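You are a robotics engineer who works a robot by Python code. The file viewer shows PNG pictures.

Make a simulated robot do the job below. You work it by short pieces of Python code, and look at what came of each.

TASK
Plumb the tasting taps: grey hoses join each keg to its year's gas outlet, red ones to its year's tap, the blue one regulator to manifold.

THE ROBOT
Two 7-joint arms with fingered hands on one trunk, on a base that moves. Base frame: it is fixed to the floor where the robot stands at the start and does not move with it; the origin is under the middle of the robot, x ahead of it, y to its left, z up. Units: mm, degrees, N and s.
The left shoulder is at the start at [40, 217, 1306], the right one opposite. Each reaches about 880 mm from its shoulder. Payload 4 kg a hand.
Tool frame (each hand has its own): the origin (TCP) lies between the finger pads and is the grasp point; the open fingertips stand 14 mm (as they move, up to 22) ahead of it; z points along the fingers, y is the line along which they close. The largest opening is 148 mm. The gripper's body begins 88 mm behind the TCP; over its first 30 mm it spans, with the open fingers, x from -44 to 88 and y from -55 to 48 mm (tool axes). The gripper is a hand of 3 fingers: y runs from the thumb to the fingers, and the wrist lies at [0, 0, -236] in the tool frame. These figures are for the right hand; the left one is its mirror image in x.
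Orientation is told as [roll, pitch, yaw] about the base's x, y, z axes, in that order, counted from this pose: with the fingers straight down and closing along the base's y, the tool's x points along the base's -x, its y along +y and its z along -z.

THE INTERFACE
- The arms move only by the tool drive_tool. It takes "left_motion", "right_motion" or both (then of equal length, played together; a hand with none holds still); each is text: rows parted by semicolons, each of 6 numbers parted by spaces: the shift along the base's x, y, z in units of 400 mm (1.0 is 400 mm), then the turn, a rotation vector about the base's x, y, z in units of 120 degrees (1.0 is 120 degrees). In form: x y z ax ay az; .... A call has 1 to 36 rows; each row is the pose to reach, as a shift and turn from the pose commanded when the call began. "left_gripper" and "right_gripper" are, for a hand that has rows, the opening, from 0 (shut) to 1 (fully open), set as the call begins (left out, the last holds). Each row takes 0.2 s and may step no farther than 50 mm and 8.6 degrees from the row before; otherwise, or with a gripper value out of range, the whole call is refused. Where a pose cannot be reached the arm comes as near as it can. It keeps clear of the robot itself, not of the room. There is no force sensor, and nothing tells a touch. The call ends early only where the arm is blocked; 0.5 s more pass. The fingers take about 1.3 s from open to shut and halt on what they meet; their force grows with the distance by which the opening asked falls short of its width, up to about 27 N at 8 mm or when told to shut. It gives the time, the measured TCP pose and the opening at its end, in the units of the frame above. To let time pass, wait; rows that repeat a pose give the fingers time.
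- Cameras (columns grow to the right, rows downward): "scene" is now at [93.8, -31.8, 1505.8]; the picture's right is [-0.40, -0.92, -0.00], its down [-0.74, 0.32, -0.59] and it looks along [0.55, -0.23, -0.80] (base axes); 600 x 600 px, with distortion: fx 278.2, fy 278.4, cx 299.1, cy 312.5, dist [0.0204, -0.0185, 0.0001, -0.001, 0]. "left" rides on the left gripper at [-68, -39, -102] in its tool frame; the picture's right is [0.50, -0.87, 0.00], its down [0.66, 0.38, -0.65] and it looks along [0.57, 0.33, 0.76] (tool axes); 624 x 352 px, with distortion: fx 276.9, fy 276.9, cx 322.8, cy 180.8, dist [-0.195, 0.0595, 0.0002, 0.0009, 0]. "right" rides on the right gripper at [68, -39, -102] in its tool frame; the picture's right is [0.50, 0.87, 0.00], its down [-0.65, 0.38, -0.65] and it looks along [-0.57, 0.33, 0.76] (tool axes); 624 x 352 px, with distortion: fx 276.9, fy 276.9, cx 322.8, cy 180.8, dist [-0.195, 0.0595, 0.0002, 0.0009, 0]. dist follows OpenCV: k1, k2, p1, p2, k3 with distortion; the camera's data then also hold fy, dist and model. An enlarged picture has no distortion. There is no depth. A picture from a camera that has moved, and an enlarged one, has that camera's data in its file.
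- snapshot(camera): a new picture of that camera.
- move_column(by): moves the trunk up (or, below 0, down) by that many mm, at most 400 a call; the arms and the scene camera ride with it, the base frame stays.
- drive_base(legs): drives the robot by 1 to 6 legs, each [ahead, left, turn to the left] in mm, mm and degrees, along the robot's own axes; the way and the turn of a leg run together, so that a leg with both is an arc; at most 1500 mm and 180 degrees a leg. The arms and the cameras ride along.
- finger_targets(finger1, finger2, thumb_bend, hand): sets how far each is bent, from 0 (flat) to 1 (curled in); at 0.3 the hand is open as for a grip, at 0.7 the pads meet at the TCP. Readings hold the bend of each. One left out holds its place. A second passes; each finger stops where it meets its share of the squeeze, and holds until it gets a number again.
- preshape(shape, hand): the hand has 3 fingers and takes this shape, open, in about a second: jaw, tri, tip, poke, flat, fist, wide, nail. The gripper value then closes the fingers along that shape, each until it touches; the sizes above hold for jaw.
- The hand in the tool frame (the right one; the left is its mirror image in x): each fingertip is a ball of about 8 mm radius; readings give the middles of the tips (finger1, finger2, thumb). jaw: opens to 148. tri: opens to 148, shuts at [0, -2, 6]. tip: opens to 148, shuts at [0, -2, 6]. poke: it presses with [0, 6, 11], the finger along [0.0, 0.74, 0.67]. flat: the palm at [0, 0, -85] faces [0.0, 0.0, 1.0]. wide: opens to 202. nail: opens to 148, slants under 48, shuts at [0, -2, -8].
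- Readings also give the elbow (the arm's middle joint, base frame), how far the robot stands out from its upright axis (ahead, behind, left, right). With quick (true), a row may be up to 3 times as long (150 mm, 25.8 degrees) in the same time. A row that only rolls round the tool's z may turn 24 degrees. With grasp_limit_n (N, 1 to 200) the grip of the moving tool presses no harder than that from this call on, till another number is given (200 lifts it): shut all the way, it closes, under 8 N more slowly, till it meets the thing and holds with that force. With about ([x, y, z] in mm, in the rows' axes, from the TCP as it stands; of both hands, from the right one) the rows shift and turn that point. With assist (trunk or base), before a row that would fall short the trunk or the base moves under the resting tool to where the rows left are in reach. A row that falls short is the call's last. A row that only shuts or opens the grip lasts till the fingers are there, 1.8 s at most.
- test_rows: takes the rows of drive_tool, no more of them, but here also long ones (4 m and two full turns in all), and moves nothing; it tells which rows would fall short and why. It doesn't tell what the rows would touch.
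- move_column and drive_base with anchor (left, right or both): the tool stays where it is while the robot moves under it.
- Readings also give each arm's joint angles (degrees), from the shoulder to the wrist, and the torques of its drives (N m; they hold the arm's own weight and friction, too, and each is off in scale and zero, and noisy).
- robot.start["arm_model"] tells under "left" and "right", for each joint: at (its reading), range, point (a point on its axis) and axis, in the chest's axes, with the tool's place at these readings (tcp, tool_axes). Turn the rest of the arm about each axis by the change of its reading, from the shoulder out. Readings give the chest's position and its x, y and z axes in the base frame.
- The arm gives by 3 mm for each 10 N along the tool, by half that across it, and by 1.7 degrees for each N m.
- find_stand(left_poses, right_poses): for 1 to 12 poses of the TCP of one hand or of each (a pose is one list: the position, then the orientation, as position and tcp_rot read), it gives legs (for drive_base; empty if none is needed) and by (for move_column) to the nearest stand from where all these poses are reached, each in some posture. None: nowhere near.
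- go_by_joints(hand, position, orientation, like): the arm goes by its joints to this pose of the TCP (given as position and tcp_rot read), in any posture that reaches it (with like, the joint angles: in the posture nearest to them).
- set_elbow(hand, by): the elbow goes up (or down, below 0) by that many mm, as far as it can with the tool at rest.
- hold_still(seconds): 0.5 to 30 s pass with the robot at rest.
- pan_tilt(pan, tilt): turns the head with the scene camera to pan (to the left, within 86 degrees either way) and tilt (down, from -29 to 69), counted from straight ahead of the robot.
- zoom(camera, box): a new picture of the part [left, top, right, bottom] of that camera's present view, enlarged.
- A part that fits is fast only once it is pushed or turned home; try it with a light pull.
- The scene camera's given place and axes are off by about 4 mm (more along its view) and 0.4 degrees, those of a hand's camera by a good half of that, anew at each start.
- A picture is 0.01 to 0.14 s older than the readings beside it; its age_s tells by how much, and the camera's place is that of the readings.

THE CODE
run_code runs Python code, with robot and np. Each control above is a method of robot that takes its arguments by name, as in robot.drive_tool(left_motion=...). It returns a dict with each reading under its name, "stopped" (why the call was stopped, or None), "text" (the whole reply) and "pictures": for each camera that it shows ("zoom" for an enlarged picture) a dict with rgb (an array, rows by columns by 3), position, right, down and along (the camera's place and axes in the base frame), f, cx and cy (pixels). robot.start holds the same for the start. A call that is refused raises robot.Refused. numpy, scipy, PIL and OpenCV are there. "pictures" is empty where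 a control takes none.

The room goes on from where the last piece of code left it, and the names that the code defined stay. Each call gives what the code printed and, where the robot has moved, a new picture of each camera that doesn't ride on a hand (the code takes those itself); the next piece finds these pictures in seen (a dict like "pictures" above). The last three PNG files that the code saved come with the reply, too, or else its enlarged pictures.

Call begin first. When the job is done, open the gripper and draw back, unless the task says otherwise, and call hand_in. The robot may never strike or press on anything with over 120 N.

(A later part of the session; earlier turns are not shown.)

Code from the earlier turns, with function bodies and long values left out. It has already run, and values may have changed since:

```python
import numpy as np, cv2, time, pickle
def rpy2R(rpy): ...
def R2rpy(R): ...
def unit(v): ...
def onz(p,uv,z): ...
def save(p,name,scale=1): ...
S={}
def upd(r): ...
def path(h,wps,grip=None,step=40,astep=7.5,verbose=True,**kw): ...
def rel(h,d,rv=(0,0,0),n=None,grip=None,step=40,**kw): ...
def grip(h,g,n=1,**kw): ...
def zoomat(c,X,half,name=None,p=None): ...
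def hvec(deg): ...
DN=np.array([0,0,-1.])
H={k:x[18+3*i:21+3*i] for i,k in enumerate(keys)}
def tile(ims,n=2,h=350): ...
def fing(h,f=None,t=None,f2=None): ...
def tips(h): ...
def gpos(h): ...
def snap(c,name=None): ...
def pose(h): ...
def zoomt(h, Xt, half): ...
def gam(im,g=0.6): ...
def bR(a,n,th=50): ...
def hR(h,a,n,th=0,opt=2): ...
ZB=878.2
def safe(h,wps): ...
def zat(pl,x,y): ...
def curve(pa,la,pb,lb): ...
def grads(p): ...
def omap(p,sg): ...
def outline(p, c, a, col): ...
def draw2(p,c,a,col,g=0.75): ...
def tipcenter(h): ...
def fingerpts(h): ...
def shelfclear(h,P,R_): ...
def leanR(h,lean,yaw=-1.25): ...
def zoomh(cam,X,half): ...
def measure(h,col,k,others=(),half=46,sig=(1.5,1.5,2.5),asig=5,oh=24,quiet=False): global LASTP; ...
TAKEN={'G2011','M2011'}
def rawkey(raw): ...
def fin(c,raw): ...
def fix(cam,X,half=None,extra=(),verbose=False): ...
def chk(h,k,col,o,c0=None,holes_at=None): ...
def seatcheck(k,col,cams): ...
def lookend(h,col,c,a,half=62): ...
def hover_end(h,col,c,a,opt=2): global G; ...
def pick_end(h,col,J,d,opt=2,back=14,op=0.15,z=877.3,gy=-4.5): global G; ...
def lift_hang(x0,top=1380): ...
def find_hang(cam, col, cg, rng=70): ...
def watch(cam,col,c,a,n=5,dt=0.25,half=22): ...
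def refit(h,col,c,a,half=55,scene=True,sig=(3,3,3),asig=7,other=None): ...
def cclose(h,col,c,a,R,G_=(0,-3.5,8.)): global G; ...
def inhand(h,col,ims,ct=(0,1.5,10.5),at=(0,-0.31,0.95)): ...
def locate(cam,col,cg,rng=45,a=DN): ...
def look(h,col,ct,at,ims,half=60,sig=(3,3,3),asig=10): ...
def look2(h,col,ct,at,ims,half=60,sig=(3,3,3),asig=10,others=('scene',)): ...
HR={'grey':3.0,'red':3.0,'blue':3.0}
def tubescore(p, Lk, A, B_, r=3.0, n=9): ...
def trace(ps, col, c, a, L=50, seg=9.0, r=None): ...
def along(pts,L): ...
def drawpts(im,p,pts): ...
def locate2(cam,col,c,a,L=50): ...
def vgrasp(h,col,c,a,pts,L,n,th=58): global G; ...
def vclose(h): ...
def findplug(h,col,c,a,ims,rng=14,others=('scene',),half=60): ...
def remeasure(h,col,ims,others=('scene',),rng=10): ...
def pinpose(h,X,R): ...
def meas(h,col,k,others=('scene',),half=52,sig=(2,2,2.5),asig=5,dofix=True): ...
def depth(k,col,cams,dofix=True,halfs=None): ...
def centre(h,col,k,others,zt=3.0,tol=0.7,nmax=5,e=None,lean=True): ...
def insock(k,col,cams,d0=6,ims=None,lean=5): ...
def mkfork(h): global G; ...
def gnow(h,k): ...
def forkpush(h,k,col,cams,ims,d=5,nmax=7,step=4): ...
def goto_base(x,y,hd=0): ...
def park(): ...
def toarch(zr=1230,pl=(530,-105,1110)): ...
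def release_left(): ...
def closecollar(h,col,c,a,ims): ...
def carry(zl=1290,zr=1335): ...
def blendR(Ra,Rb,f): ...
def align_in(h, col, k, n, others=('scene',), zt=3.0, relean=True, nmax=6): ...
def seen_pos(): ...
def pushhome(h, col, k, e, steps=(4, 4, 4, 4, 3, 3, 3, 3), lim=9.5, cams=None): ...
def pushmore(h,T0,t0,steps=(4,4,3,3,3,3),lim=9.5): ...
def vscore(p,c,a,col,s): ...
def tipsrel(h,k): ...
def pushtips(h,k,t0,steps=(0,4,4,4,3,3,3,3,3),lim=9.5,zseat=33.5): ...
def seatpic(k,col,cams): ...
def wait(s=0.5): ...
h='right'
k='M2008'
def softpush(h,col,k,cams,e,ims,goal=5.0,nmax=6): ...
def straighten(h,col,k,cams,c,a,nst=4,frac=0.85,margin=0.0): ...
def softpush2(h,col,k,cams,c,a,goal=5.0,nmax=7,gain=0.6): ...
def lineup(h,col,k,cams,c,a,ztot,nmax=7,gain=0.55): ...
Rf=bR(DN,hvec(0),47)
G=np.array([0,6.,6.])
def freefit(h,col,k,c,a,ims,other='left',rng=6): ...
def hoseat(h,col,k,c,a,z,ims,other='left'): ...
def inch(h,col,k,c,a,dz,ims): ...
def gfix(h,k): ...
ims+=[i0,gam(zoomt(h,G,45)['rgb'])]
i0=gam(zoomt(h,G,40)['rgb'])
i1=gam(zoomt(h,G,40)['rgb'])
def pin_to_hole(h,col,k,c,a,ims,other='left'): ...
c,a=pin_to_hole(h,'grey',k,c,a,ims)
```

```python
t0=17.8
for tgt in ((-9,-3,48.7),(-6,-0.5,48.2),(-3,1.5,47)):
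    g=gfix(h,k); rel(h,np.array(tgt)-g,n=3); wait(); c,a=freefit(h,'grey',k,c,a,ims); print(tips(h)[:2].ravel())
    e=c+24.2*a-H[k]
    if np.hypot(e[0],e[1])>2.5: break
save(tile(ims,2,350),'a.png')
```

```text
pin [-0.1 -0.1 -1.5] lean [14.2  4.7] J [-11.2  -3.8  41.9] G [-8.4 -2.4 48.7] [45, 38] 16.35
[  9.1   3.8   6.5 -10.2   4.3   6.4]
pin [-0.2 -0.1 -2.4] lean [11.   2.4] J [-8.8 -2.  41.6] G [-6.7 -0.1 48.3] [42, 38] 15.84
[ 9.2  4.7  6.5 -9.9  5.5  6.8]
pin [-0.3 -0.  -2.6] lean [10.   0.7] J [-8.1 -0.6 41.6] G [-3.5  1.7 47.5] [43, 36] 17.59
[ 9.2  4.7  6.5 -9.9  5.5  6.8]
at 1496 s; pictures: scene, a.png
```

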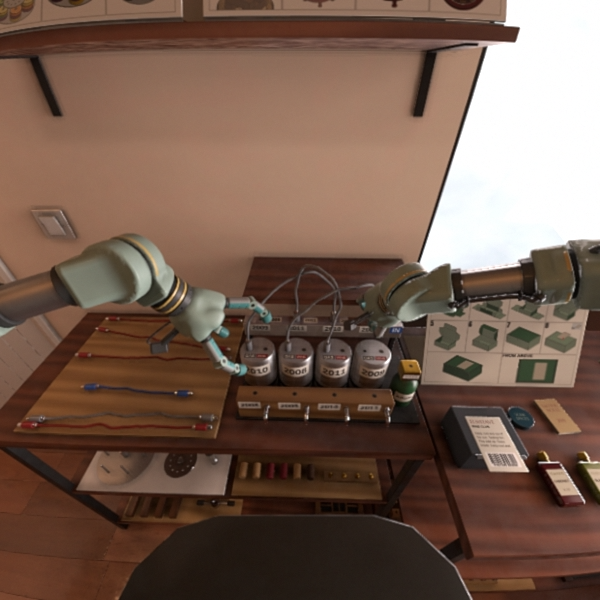

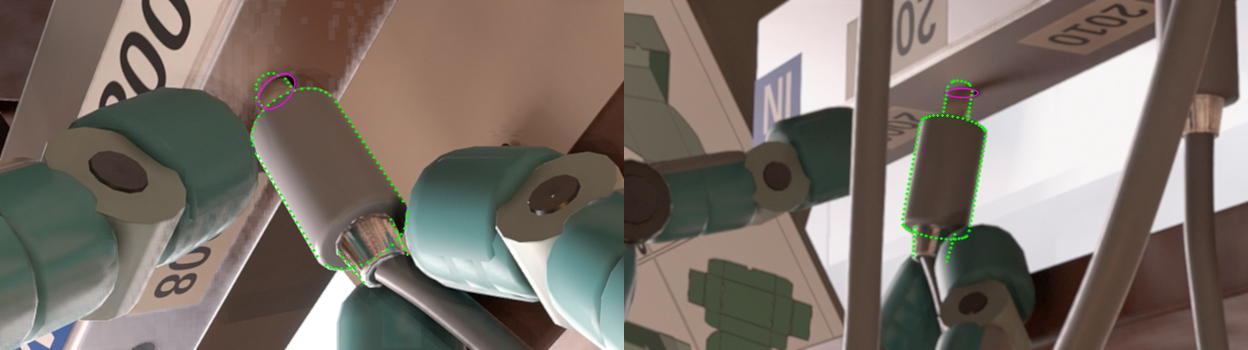

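```python
def sfit(h,col,k,d,ims,cams,lean=6):
    im=[]; d,c,a=insock(k,col,cams,d,im,lean=lean); ims[:]=im
    print('    J',(c-20.7*a-H[k]).round(1),'G',gfix(h,k).round(1),'tq',S[h+'_joint torques'][:4],tips(h).ravel()); return d,c,a
CAMS=['left','right']
fing(h,None,0.645); d,c,a=sfit(h,'grey',k,2.6,ims,CAMS,8)
fing(h,None,0.66); d,c,a=sfit(h,'grey',k,d,ims,CAMS,8)
g=gfix(h,k); rel(h,[0.5,-g[1]*0.7,-4],n=3); wait(); d,c,a=sfit(h,'grey',k,d+1,ims,CAMS,8)
save(tile(ims,2,350),'a.png')
```

```text
M2008 depth 2.4 lean 10.2 -1.2 sc [28, 31]
    J [-7.4  0.9 41.8] G [-3.5  1.7 48.2] tq [17.18, -0.54, 5.64, 0.2] [  8.9   4.    7.3  -9.9   5.5   6.8  -0.3 -18.9   5.9]
M2008 depth 3.3 lean 7.5 0.4 sc [26, 28]
    J [-5.5 -0.3 41.3] G [-3.2  1.6 47.6] tq [16.63, -1.19, 5.33, 0.12] [  9.7   5.1   6.7  -9.9   5.5   6.8   0.5 -16.4   5.2]
M2008 depth 4.6 lean 10.1 -1.0 sc [20, 18]
    J [-7.2  0.5 39.7] G [-2.9  0.5 42.9] tq [16.22, -0.85, 5.48, 0.32] [  8.6   6.1   7.6 -10.2   5.6   6.5  -0.3 -17.5   7.2]
at 1501 s; pictures: scene, a.png
```

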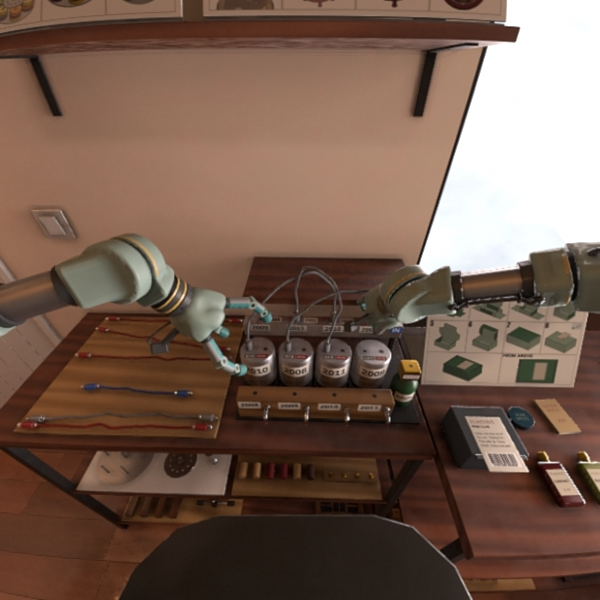

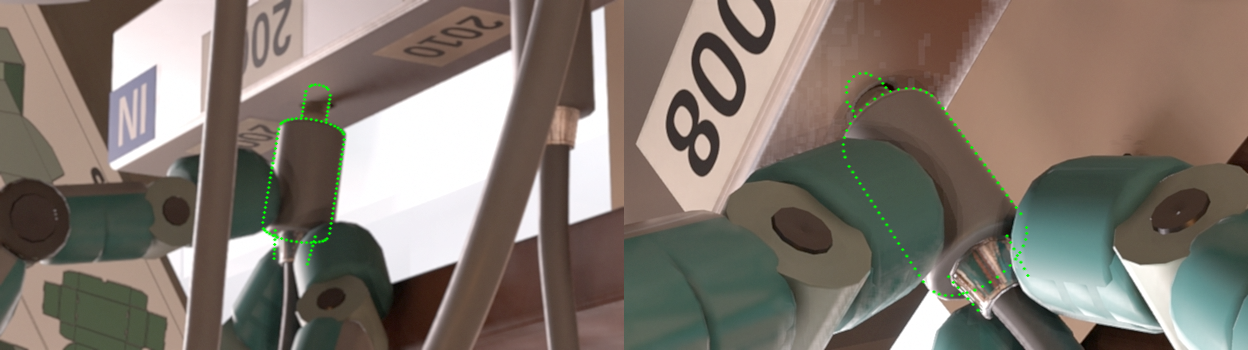

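```python
fing(h,None,0.675); d,c,a=sfit(h,'grey',k,d,ims,CAMS,8)
g=gfix(h,k); rel(h,[1.0,-g[1]*0.7,-3.5],n=3); wait(); d,c,a=sfit(h,'grey',k,d+1,ims,CAMS,8)
save(tile(ims,2,350),'a.png')
```

```text
M2008 depth 4.4 lean 5.7 0.3 sc [21, 16]
    J [-4.1 -0.2 40.3] G [-2.5  0.9 42.9] tq [17.48, -0.01, 5.85, 0.66] [  9.7   5.3   6.9  -9.4   6.2   7.6  -0.3 -14.9   5.8]
M2008 depth 5.8 lean 3.7 1.6 sc [18, 13]
    J [-2.4 -1.1 39. ] G [-1.2 -0.2 40.5] tq [16.29, -1.01, 5.22, 0.39] [  9.3   5.3   7.2  -9.8   6.9   7.3  -0.1 -13.2   6. ]
at 1505 s; pictures: scene, a.png
```

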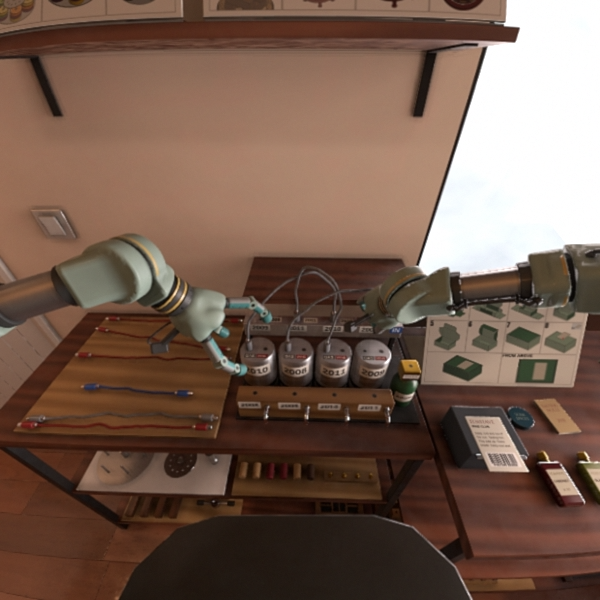

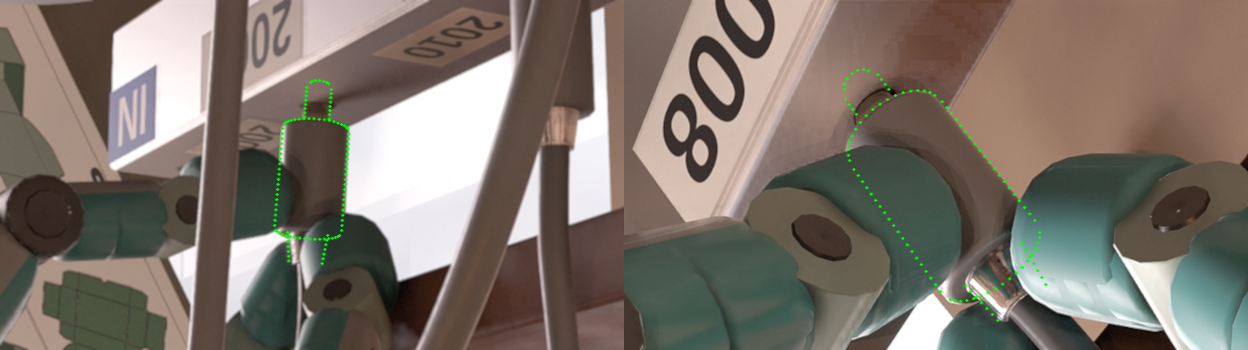

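```python
t0=18.0
for i in range(5):
    g=gfix(h,k); rel(h,[np.clip(-g[0]-0.5,-2,2)*0.7,-g[1]*0.7,-3.5],n=3); wait(); d,c,a=sfit(h,'grey',k,min(11,d+1.5),ims,CAMS,4)
    dt=t0-S[h+'_joint torques'][0]
    if (d>11 and dt>7.5) or dt>11.5: break
save(tile(ims,2,350),'a.png')
```

```text
M2008 depth 6.3 lean -3.7 1.8 sc [20, 12]
    J [ 2.5 -1.  38.5] G [ 0.   1.  40.8] tq [12.63, 0.35, 2.83, -0.26] [  7.3   2.6   7.4  -9.2   4.1   7.6  -0.5 -14.1   6. ]
M2008 depth 6.3 lean -0.4 0.5 sc [18, 12]
    J [ 0.2 -0.5 38.6] G [-1.   1.3 39.9] tq [10.19, 0.67, 0.79, 0.89] [  6.8   2.5   6.7  -9.6   5.2   6.8  -0.5 -14.1   6. ]
M2008 depth 10.1 lean 0.3 1.6 sc [14, 11]
    J [-0.1 -1.  34.8] G [-1.4  1.3 39. ] tq [7.89, 0.42, -0.58, 0.99] [  6.8   2.5   6.7  -9.6   5.2   6.8  -0.5 -14.1   6. ]
M2008 depth 11.8 lean -7.9 2.0 sc [10, 17]
    J [ 4.4 -1.2 32.8] G [-1.  -0.9 34.1] tq [9.19, 0.18, 0.31, 0.3] [  9.    5.7   5.7  -7.2   7.    7.   -0.5 -14.1   6. ]
at 1511 s; pictures: scene, a.png
```

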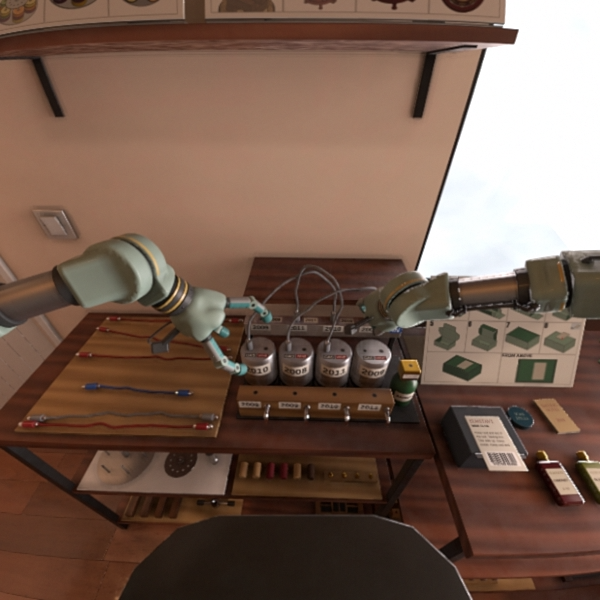

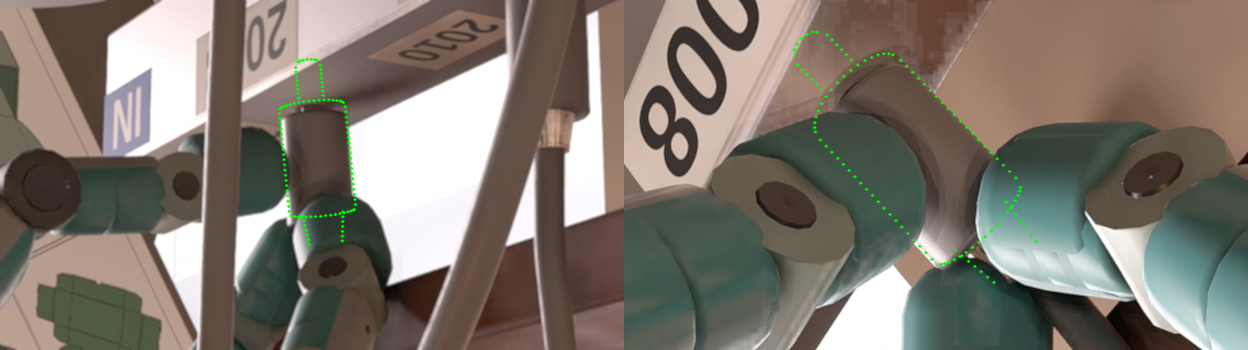

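```python
fing(h,None,0.58); d,c,a=sfit(h,'grey',k,10.5,ims,CAMS,4); im0=list(ims)
g=gfix(h,k); rel(h,[np.clip(-g[0]-0.5,-2,2)*0.7,-g[1]*0.7,-2],n=2); wait(); d,c,a=sfit(h,'grey',k,11,ims,CAMS,3)
save(tile(im0+ims,2,350),'a.png')
```

```text
M2008 depth 9.8 lean -8.1 4.0 sc [21, 25]
    J [ 4.9 -2.5 34.7] G [-0.3  0.6 36. ] tq [7.41, 1.53, -1.07, 0.42] [  8.1   4.2   6.6  -9.6   5.6   7.1   0.7 -31.    6.6]
M2008 depth 11.3 lean -3.2 1.2 sc [18, 25]
    J [ 1.8 -1.1 33.5] G [-0.6  0.  33.6] tq [7.94, 1.72, -0.66, 0.69] [  8.3   3.7   6.5  -9.6   5.6   7.1   0.2 -32.8   6.1]
at 1513 s; pictures: scene, a.png
```

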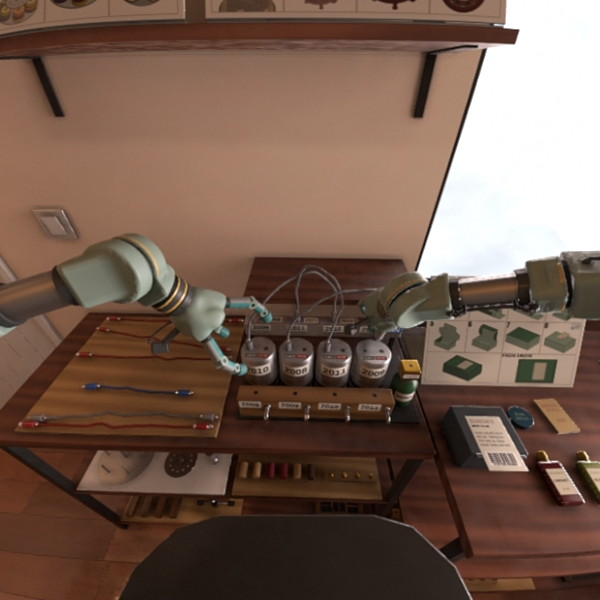

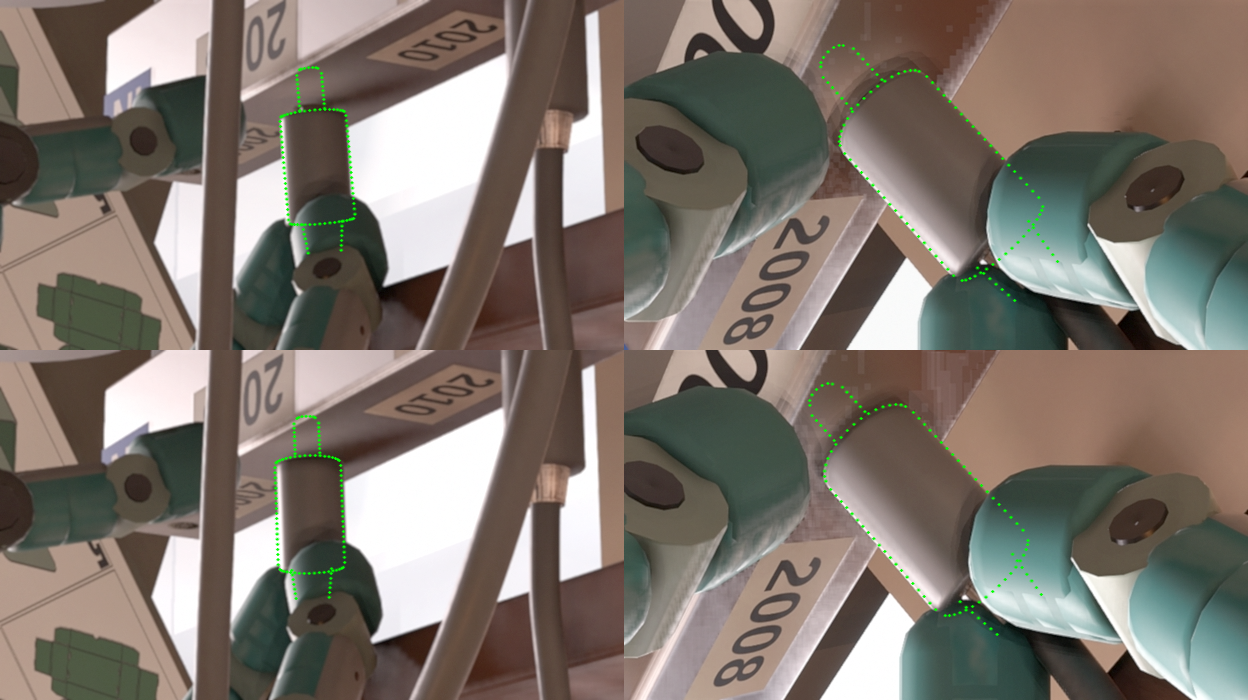

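```python
fing(h,None,0.615); rel(h,[1.2,-0.5,-1.5],n=2); wait(); d,c,a=sfit(h,'grey',k,11.3,ims,CAMS,3)
rel(h,[0,0,14],n=4); wait(); print(S[h+'_joint torques'][:4],gfix(h,k)); fing(h,0.62,0.60); g=H[k]+[0,0,40]
wp=[(g+[-27,0,3]-Rf@G,Rf),(g+[-45,-35,10]-Rf@G,Rf),(g+[-75,-65,50]-Rf@G,Rf)]; safe(h,wp); path(h,wp,step=10); wait()
ims=[]
for kk in ('M2008','G2008','M2010','G2011'): insock(kk,'grey',['left','scene'],11.3,ims,lean=2)
ims.append(zoomat('scene',[560,-600,1130],80)['rgb'])
save(tile(ims[:2]+ims[-1:],3,420),'a.png')
```

```text
M2008 depth 11.2 lean -6.8 0.5 sc [21, 20]
    J [ 3.9 -0.8 33.4] G [-1.2  0.  33.2] tq [7.89, 1.66, -1.25, -0.68] [  7.7   5.    7.5  -9.3   6.6   6.2   0.2 -25.    5.8]
right no holes
[17.66, 1.26, 5.37, -1.15] [ 0.23 -1.5  37.19]
right at [ 532.4 -791.4 1124.2] rpy [ 42.9  -0.3 -89.9] err [ 2.76 -1.43  0.34] 0.3 gap 27.4
M2008 depth 11.2 lean -3.7 2.0 sc [28, 44]
G2008 depth 11.5 lean -0.3 0.9 sc [35, 32]
M2010 depth 11.8 lean -2.1 0.9 sc [19, 27]
G2011 depth 11.3 lean 0.4 0.6 sc [37, 33]
at 1522 s; pictures: scene, a.png
```

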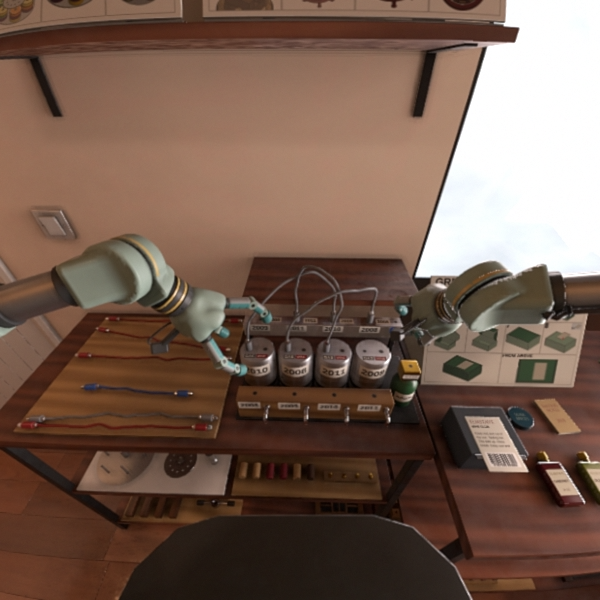

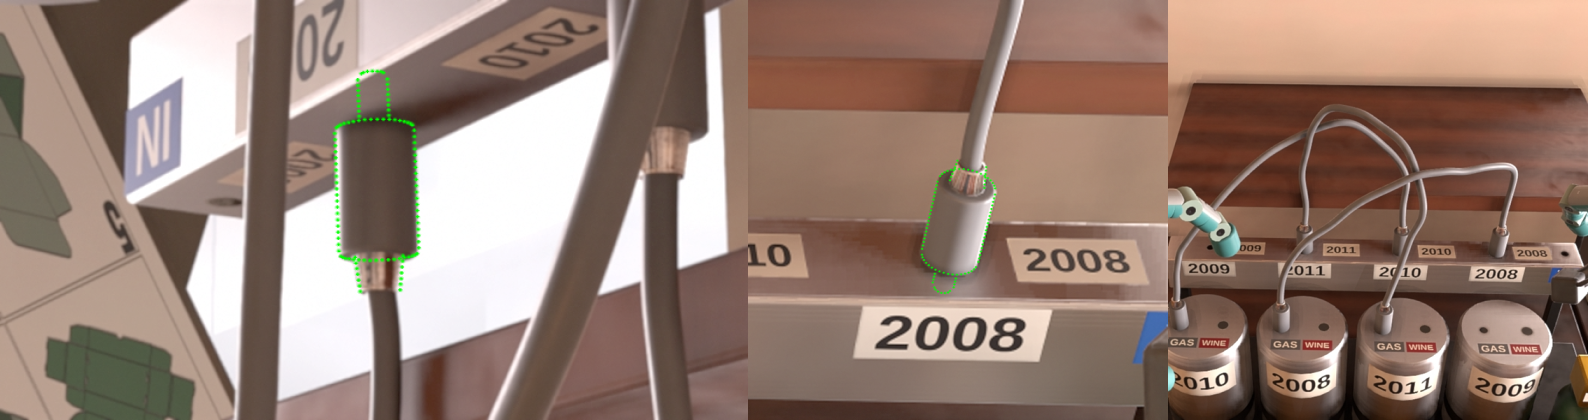

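```python
TAKEN.add('M2008'); mkfork(h); d,c,a=insock(k,'grey',['left','scene'],11.3,None,lean=2); g=c-a*21.5
wp=[(g+[-45,-30,10]-Rf@G,Rf),(g+[-26,0,1]-Rf@G,Rf)]; safe(h,wp); path(h,wp,step=10); wait()
TAKEN.discard('M2008')
e=gfix(h,k)+H[k]-g; rel(h,[-e[0]-0.3,-e[1],-e[2]],n=6); wait(); print(gfix(h,k),g-H[k])
fing(h,0.695); t0=S[h+'_joint torques'][0]
for dz in (0,4,4,3):
    e=gfix(h,k); rel(h,[np.clip(-e[0]-0.5,-2,2)*0.8,np.clip(-e[1],-2,2)*0.8,-dz],n=3); wait(); d,c,a=sfit(h,'grey',k,11.3,ims,CAMS,2)
save(tile(ims,2,350),'a.png')
```

```text
fork [ 14.5   8.7   6.1 -14.    8.1   6.3  -0.1  27.6 -39.9] [0.  8.4 6.2]
M2008 depth 11.2 lean -3.1 2.0 sc [29, 41]
right at [ 579.1 -722.6 1068.3] rpy [ 43.3   0.1 -89.9] err [0.3  4.   0.53] 0.3 gap 36.4
right no holes
[ 1.98 -3.34 35.47] [ 2.05 -1.63 34.4 ]
right no holes
M2008 depth 11.8 lean -0.4 2.7 sc [21, 29]
    J [-0.4 -1.7 33.1] G [ 0.7 -0.6 34.3] tq [16.01, -1.24, 5.56, 0.47] [  8.2   6.4   6.6  -7.1   6.    5.1   0.6  28.2 -41.5]
M2008 depth 11.8 lean 3.1 -1.5 sc [22, 30]
    J [-1.9  0.4 33. ] G [-0.1 -0.1 33.4] tq [14.67, -0.82, 4.45, 1.17] [  8.5   7.1   5.8  -9.5   6.9   5.3  -1.2  26.9 -40.9]
M2008 depth 11.8 lean 1.1 -0.7 sc [24, 30]
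    J [-0.5  0.1 33.1] G [ 1.5  0.4 37.1] tq [7.83, -0.86, 0.37, 3.01] [  9.6   3.1   7.   -9.7   2.8   6.8   0.2  28.6 -38.6]
M2008 depth 11.7 lean -1.0 -1.5 sc [20, 29]
    J [ 0.3  0.5 33.2] G [-1.8  0.4 30.1] tq [12.17, -1.13, 2.48, 0.63] [ 10.5  10.9   5.2  -9.6  10.7   6.1  -0.1  27.4 -38.7]
at 1539 s; pictures: scene, a.png
```

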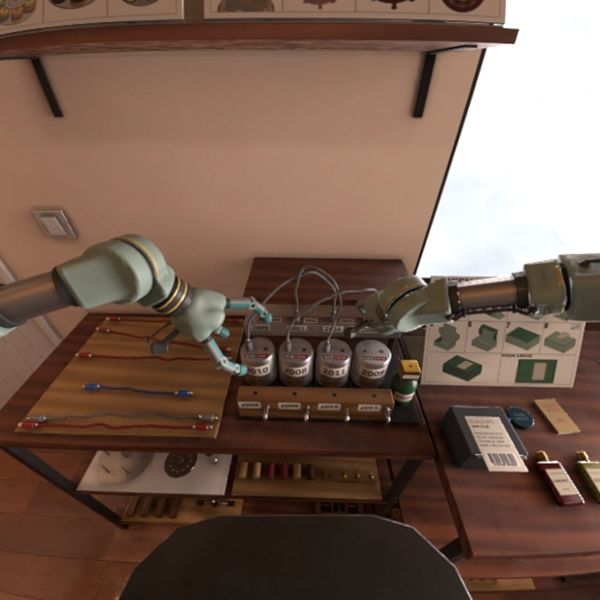

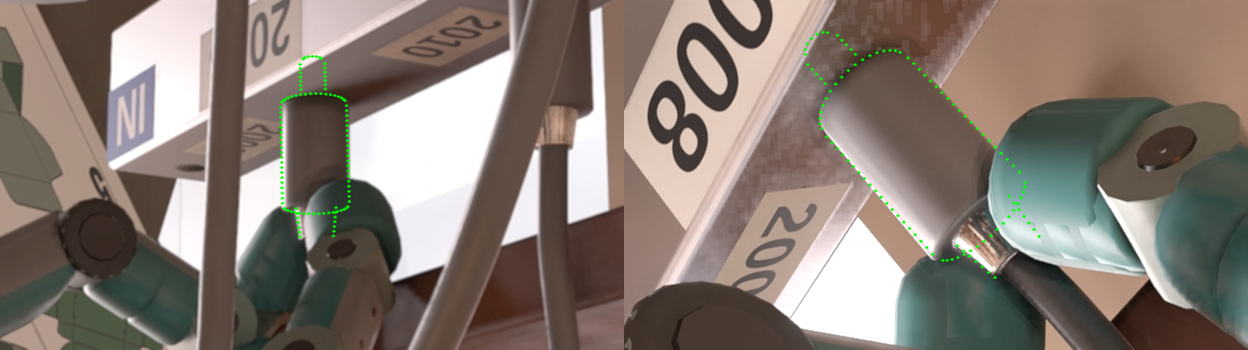

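```python
for i in range(7):
    rel(h,[0,0,4 if i<2 else 2.5],n=2); wait(); tq=S[h+'_joint torques'][0]; print(tq,gfix(h,k).round(1),tips(h)[:2].ravel())
    if tq>20.0: break
d,c,a=sfit(h,'grey',k,11.3,ims,CAMS,2)
rel(h,[0,0,-3],n=2); fing(h,0.62); TAKEN.add('M2008'); g=H[k]+[0,0,38]
wp=[(g+[-27,0,3]-Rf@G,Rf),(g+[-45,-35,10]-Rf@G,Rf),(g+[-95,-65,70]-Rf@G,Rf)]; safe(h,wp); path(h,wp,step=10); wait()
insock(k,'grey',['left','scene'],11.3,ims,lean=2); save(tile(ims,2,300),'a.png')
```

```text
10.77 [-0.   1.7 35.1] [  9.2   4.4   6.1 -10.6   5.5   6.4]
16.85 [-2.6  0.1 34.3] [ 9.8  7.5  6.6 -7.2  8.6  6.2]
17.7 [-2.7 -0.8 34.1] [ 9.5  6.6  6.4 -8.4  6.9  5.8]
17.71 [-4.7 -0.4 36.6] [ 7.6  6.2  4.7 -6.4  7.6  6.2]
18.01 [-2.7 -0.4 39.5] [ 9.1  4.7  5.9 -9.4  5.   6. ]
18.08 [-1.9 -0.5 43. ] [ 9.1  4.7  5.9 -9.4  5.   6. ]
18.19 [-2.5 -0.1 44.6] [ 9.1  4.7  5.9 -9.4  5.   6. ]
M2008 depth 11.0 lean -4.7 1.4 sc [23, 35]
    J [ 2.4 -1.  33.7] G [-2.5 -0.1 44.6] tq [18.19, -0.4, 6.62, 0.1] [  9.1   4.7   5.9  -9.4   5.    6.   -0.2  27.9 -39. ]
right at [ 510.9 -790.7 1140.1] rpy [ 42.6   0.2 -89.9] err [ 3.15 -0.73 -0.27] 0.5 gap 36.7
M2008 depth 11.6 lean -3.3 1.5 sc [28, 41]
at 1556 s; pictures: scene, a.png
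```

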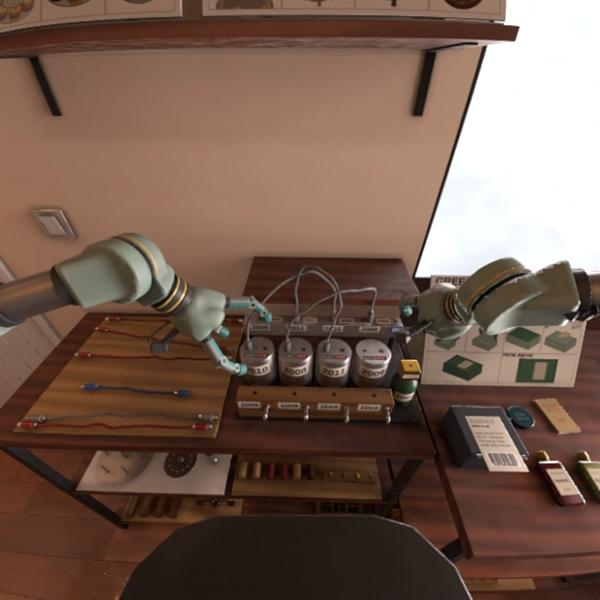

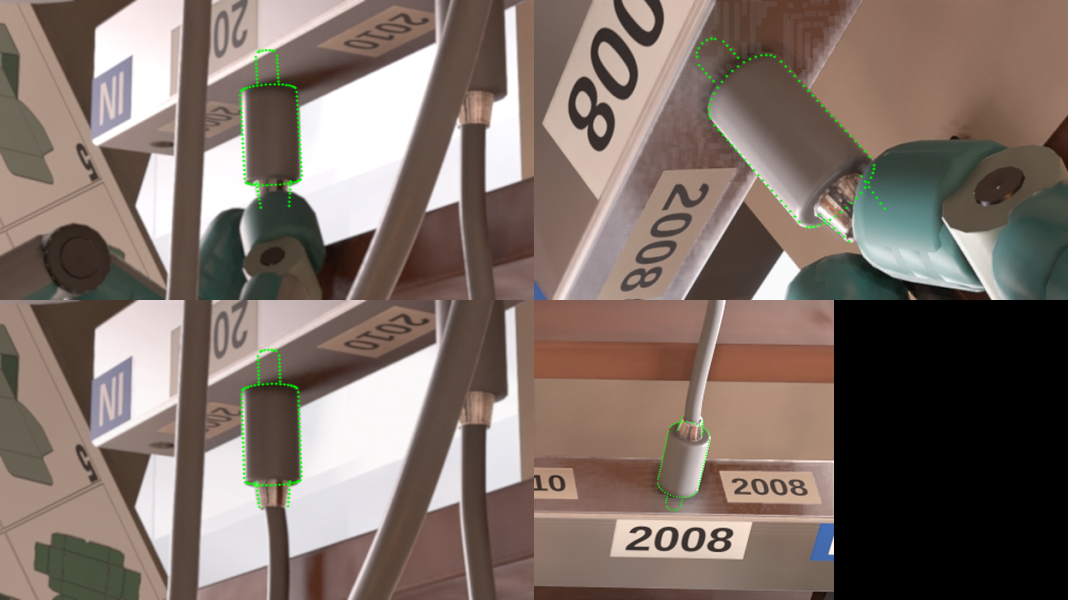

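```python
upd(robot.preshape(shape='jaw',hand='right')); grip('right',0.4,2)
P,R_=pose('left'); path('left',[(P+[-30,60,40],R_)],grip=0.4,step=20,verbose=False)
P,R_=pose('right'); path('right',[(P+[-70,0,40],R_)],step=20,verbose=False)
park(); goto_base(-2,-94); wait(0.5)
Zb=zoomat('scene',[580,-100,878],110); save(tile([Zb['rgb']],1,700),'a.png')
```

```text
left at [ 427.2 -374.2 1167.1] rpy [ 18.8  29.2 153.2] err [ 0.4 -2.7 -3. ] 0.2 gap 55.1
right at [ 367.8 -791.  1192.3] rpy [ 28.2  -0.3 -60. ] err [-0.8  1.6  2.3] 0.4 gap 59.6
left at [ 428.6 -331.  1172.3] rpy [  0.2  -0.4 -90. ] err [0.  1.6 2.3] 0.4 gap 58.4
base [2.8, -81.9, 0.2] None
at 1572 s; pictures: scene, a.png
```

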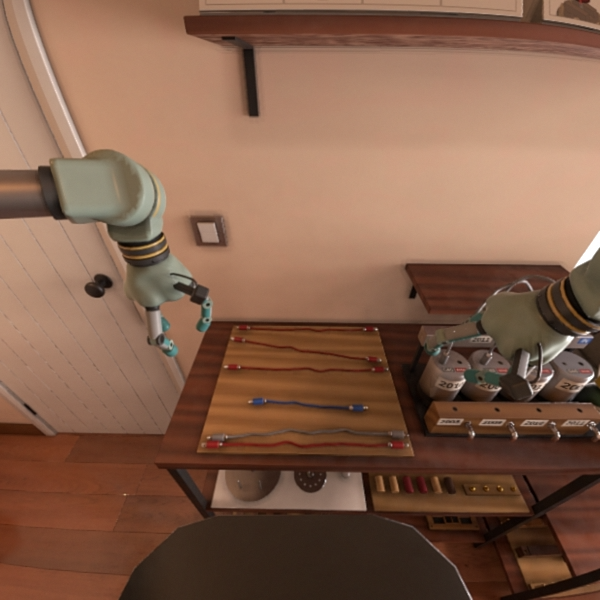

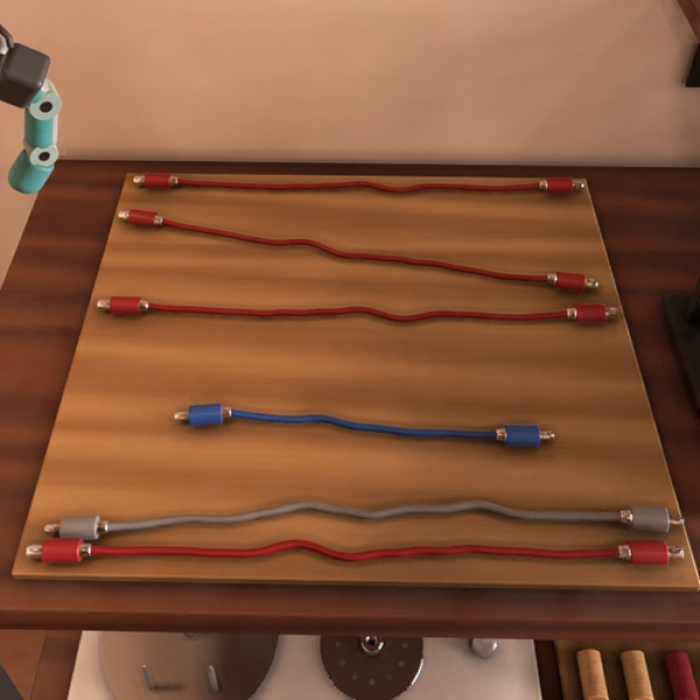

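```python
c=onz(Zb,np.array([205,414])*6/7,ZB); c2=onz(Zb,np.array([523,435])*6/7,ZB); print(c,c2,np.linalg.norm(c-c2))
c,a,J,d,im=hover_end('left','blue',c,np.array([0,1.,0])); save(im,'a.png')
```

```text
[519.04  18.03 878.2 ] [ 499.27 -236.22  878.2 ] 255.02348983231195
left at [526.6 -19.9 928.3] rpy [ -0.1   0.2 -90. ] err [3.06 0.07 2.1 ] 0.2 gap 62.4
plug [518.89  15.48 878.32] [-0.09  1.    0.02] 58.5 J [520.84  -5.13 877.85] d [-0.11 -0.99 -0.09] score 0.85
at 1575 s; pictures: scene, a.png
```

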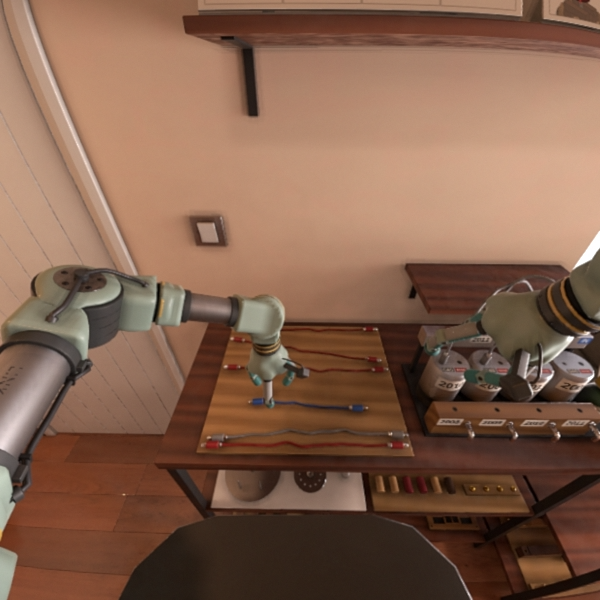

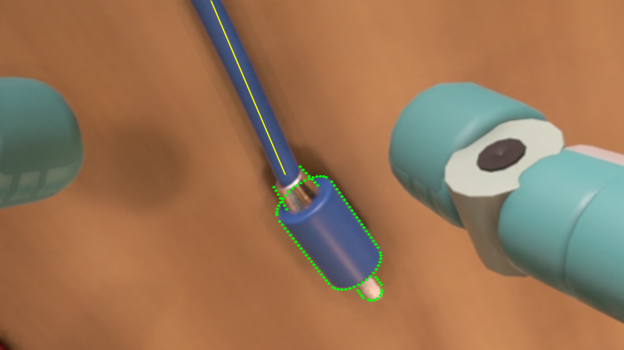

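```python
ims=pick_end('left','blue',J,d,back=12,z=877.0); save(tile(ims,3,300),'a.png')
```

```text
left at [521.7 -17.4 899. ] rpy [  0.    0.  -96.4] err [-2.3  0.1  2. ] 0.1 gap 21.2
[-1.5   1.83 14.2 ]
[-0.32 -0.62  0.5 ] [877.21 878.23 877.68]
[-3.1  6.   4.3  5.5  2.9  6.4 -0.2 -9.4  7. ] 0.1
[ 1.2  6.3  3.6  6.6  3.5  6.4  0.6 -7.7  7.5] 0.1
at 1586 s; pictures: scene, a.png
```

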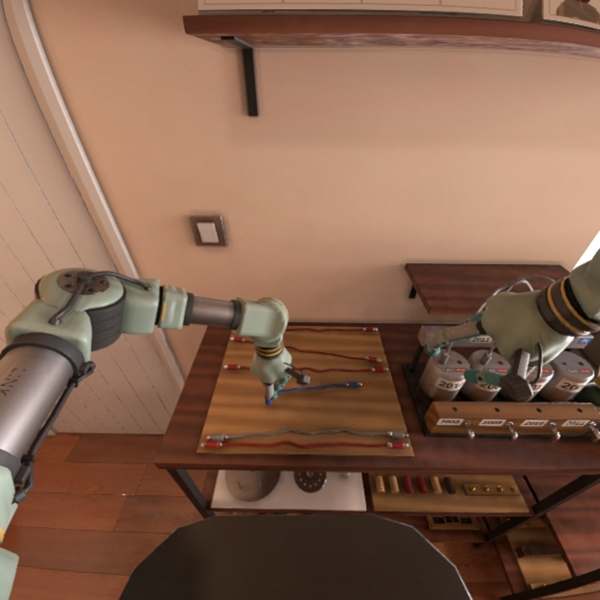

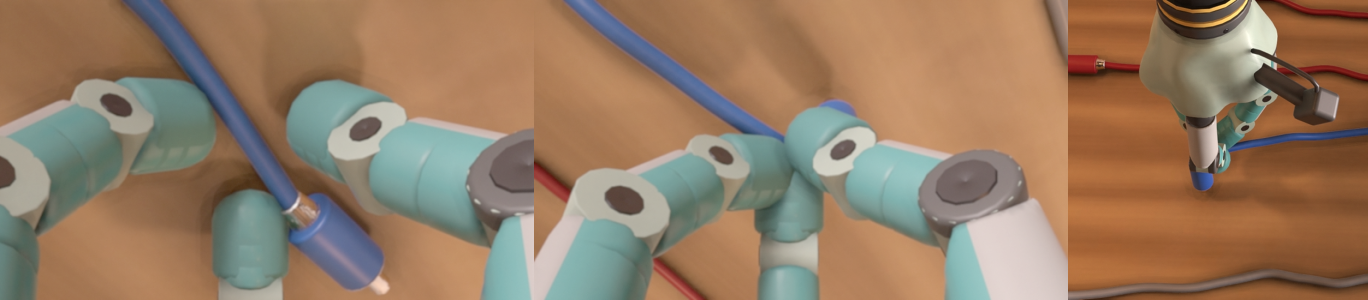

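```python
i0=gam(zoomh('right',gpos('left'),25)['rgb'])
rel('left',[0,0,-20],n=4); wait(); i1=zoomat('scene',gpos('left'),30)['rgb']
grip('left',0.2,2); wait(); rel('left',[0,0,30],n=4); rel('left',[-30,60,70],n=5); wait()
Zb=zoomat('scene',[540,-100,878],80); save(tile([i0,i1,Zb['rgb']],3,450),'a.png')
```

```text
at 1594 s; pictures: scene, a.png
```

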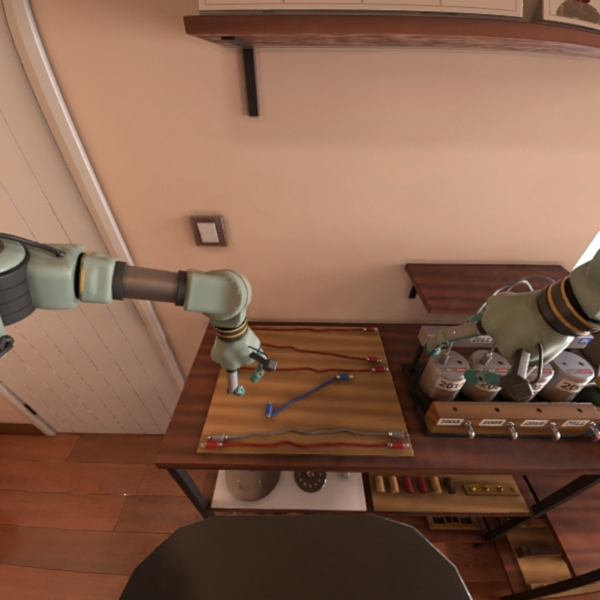

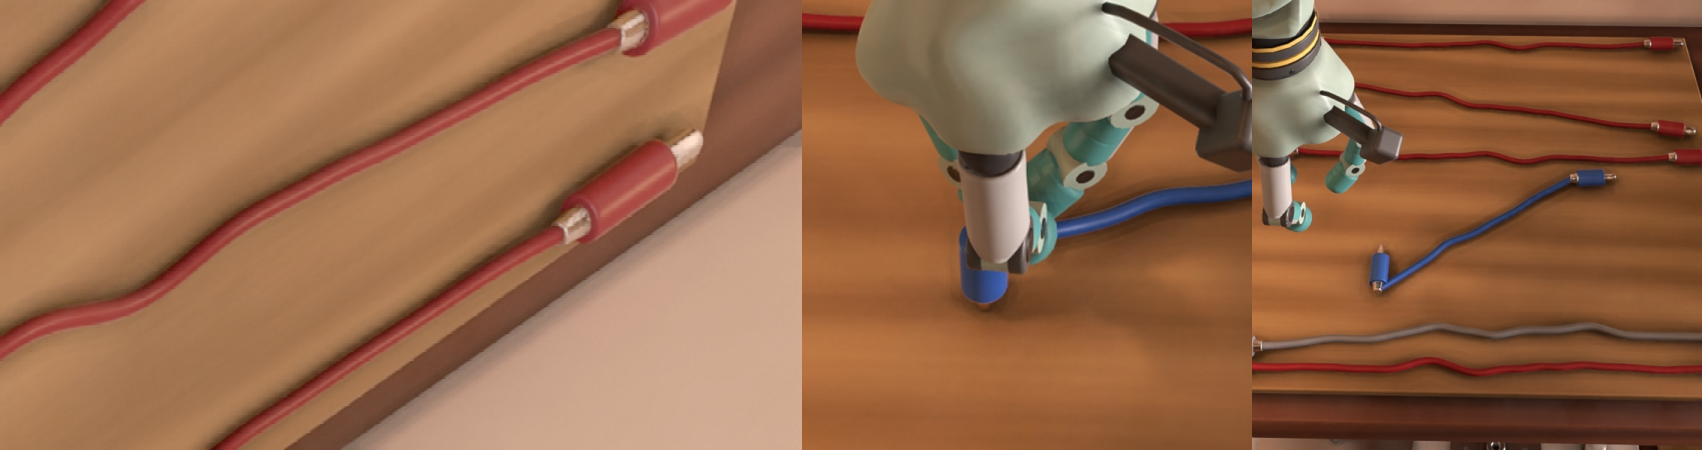

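```python
kk=600/450
pts=[onz(Zb,(np.array(u)-[1252,0])*kk,873.5) for u in [(1382,288),(1403,276),(1425,261),(1447,245),(1575,179)]]; print(np.array(pts))
d=unit(pts[3]-pts[1]); g=pts[0]+unit(pts[2]-pts[0])*38; print(g,d)
G=np.array([0,-4.5,6.]); R=hR('left',-d,DN,opt=2); print(R2rpy(R))
wp=[(g+[0,0,110],R),(g+[0,0,42]-R@G,R)]; safe('left',wp); path('left',wp,grip=0.3); wait()
V=zoomh('left',g,75); save(drawpts(gam(V['rgb']),V,pts+[g]),'a.png')
```

```text
[[ 480.07  -15.43  873.5 ]
 [ 491.53  -33.32  873.5 ]
 [ 506.29  -52.47  873.5 ]
 [ 522.57  -72.24  873.5 ]
 [ 596.08 -198.78  873.5 ]]
[502.02 -46.45 873.5 ] [ 0.62 -0.78  0.  ]
[  0.     0.   -51.43]
left at [504.6 -44.9 921. ] rpy [  0.3  -0.1 -51.5] err [-0.94 -1.26 -0.5 ] 0.3 gap 43.4
at 1597 s; pictures: scene, a.png
```

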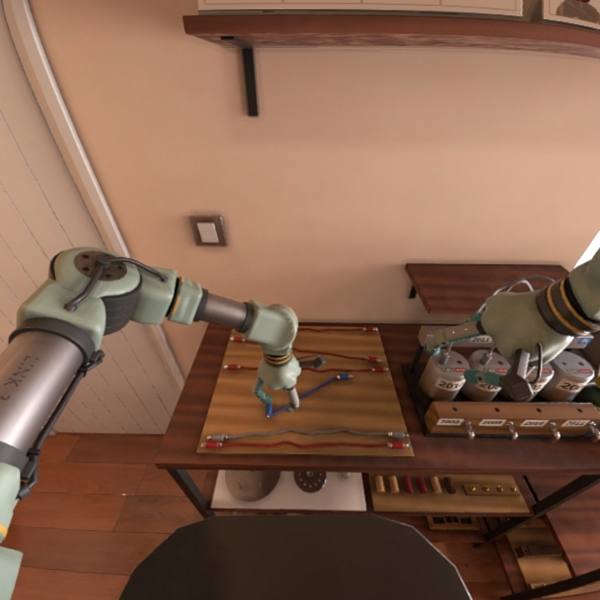

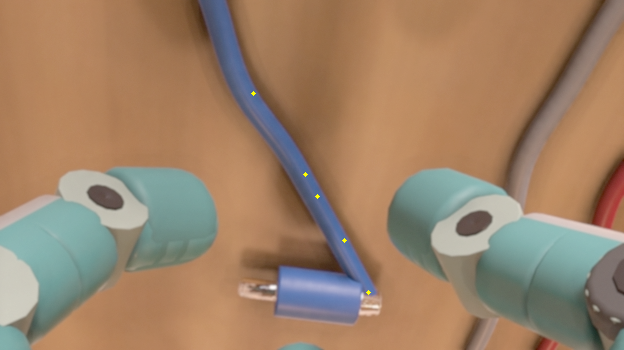

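```python
g=pts[2]+unit(pts[3]-pts[2])*9; d=unit(pts[3]-pts[2]+0.5*(pts[2]-pts[1])); print(g,d)
ims=pick_end('left','blue',g+[0.5,0.3,0],d,back=0,op=0.13,z=876.8); save(tile(ims,3,300),'a.png')
```

```text
[512.01 -59.42 873.5 ] [ 0.63 -0.78 -0.  ]
left at [515.1 -53.2 896.7] rpy [ -0.1  -0.2 -51.2] err [-0.91  3.09 -0.1 ] 0.2 gap 19.4
[-1.26  2.07 14.53]
[ 0.21 -0.89  0.12] [877.08 877.35 876.96]
[-5.2  3.9  5.6  4.   3.3  5.8  0.6 -7.4  7.5] 0.0
[-3.1  3.1  5.   4.   3.3  5.8  0.6 -7.4  7.5] 0.0
at 1606 s; pictures: scene, a.png
```

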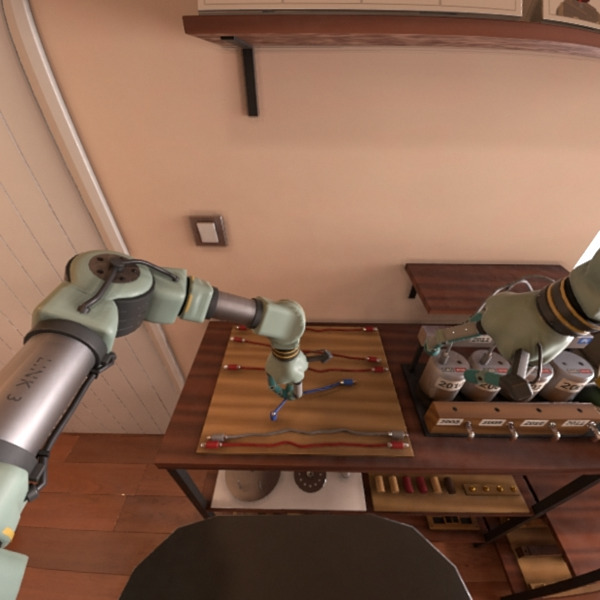

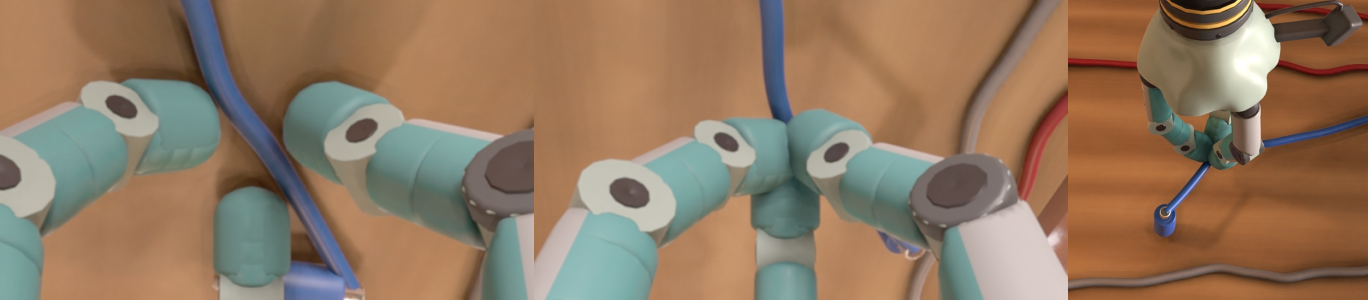

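```python
wp=[(np.array([525,-75,1000.]),rpy2R([0,0,-65])),(np.array([530,-70,1100.]),rpy2R([10,0,-85])),(np.array([530,-70,1150.]),rpy2R([20,8,-90]))]
print([ (w[1]@[-1,0,0]).round(2) for w in wp]); safe('left',wp); path('left',wp,step=10,astep=3)
RviewR2=bR(DN,hvec(40),62)
wp=[(np.array([430,-310,1090.]),RviewR2)]; safe('right',wp); path('right',wp,grip=0.5,step=25); wait(10)
print(tips('left').ravel())
save(tile([zoomat('scene',[530,-130,1080],70)['rgb'],gam(snap('right')['rgb'])],2,450),'a.png')
```

```text
[array([ 0.42, -0.91,  0.  ]), array([ 0.09, -1.  ,  0.  ]), array([ 0.  , -0.99, -0.14])]
left at [ 531.4  -69.8 1149. ] rpy [ 20.3   8.2 -90. ] err [ 1.4  0.2 -1. ] 0.4 gap 0.0
right at [ 430.8 -308.9 1090.7] rpy [ 27.9  -0.1 -49.9] err [0.8 1.1 0.7] 0.2 gap 74.2
[-1.9  1.8  4.9  5.6  2.9  5.6  0.6 -7.4  7.5]
at 1624 s; pictures: scene, a.png
```

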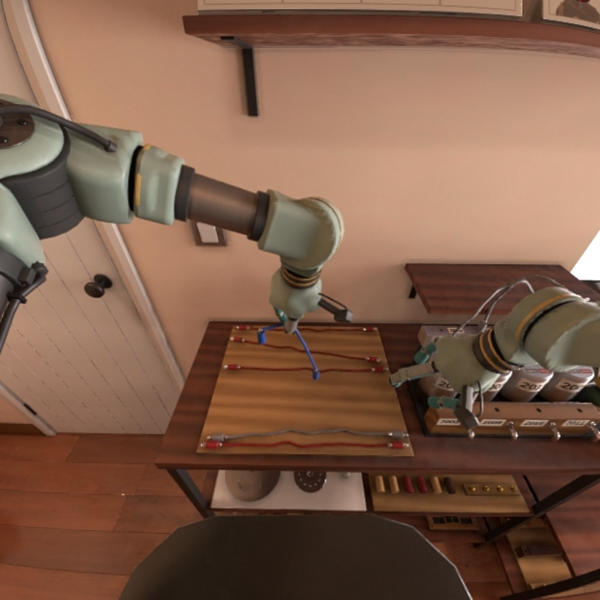

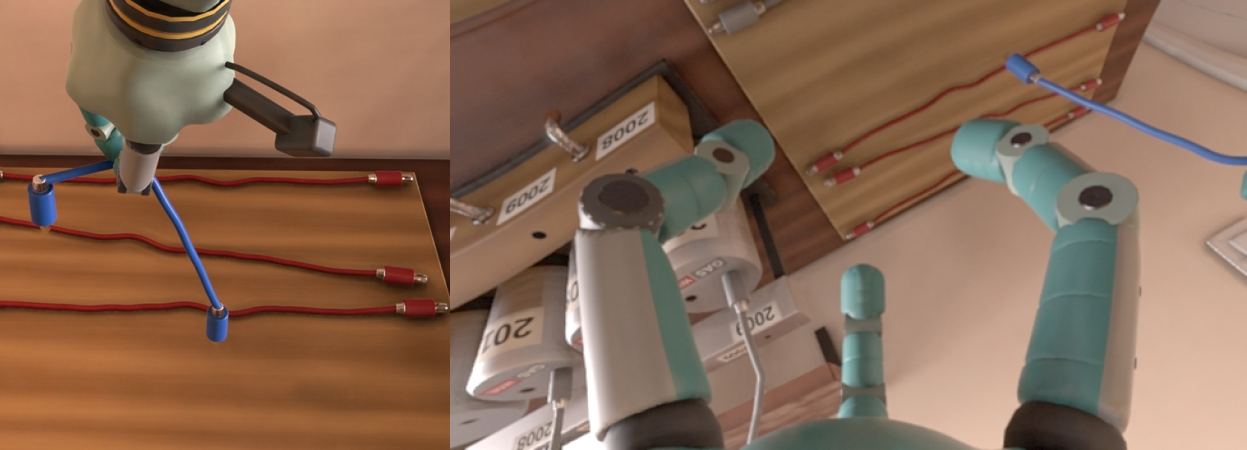

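```python
wp=[(np.array([545,-65,1150.]),rpy2R([20,8,-112]))]; safe('left',wp); path('left',wp,step=5,astep=2.5); wait(12)
HR['blue']=2.7; HR['red']=2.5
c,a,ims,s=locate('right','blue',np.array([535,-120,980.]),rng=35)
if s>25: c,a,pts,ims=locate2('right','blue',c,a,L=25)
save(tile(ims,2,400),'a.png')
```

```text
left at [ 543.6  -64.6 1150.4] rpy [  19.7    8.1 -111.7] err [-1.4  0.4  0.4] 0.5 gap 0.0
located [ 560.98 -118.64  967.67] [-0.05 -0.02 -1.  ] [48.0, 49.3] t 24.0 7.9945995807647705
plug [ 561.03 -118.54  967.6 ] [-0.05 -0.03 -1.  ] [48.5, 49.2] trace 1.99 [[1.0, 0.5, 20.7], [1.4, 3.1, 29.3], [1.8, 5.6, 37.9], [2.3, 8.2, 46.5], [2.7, 10.7, 55.2]]
at 1639 s; pictures: scene, a.png
```

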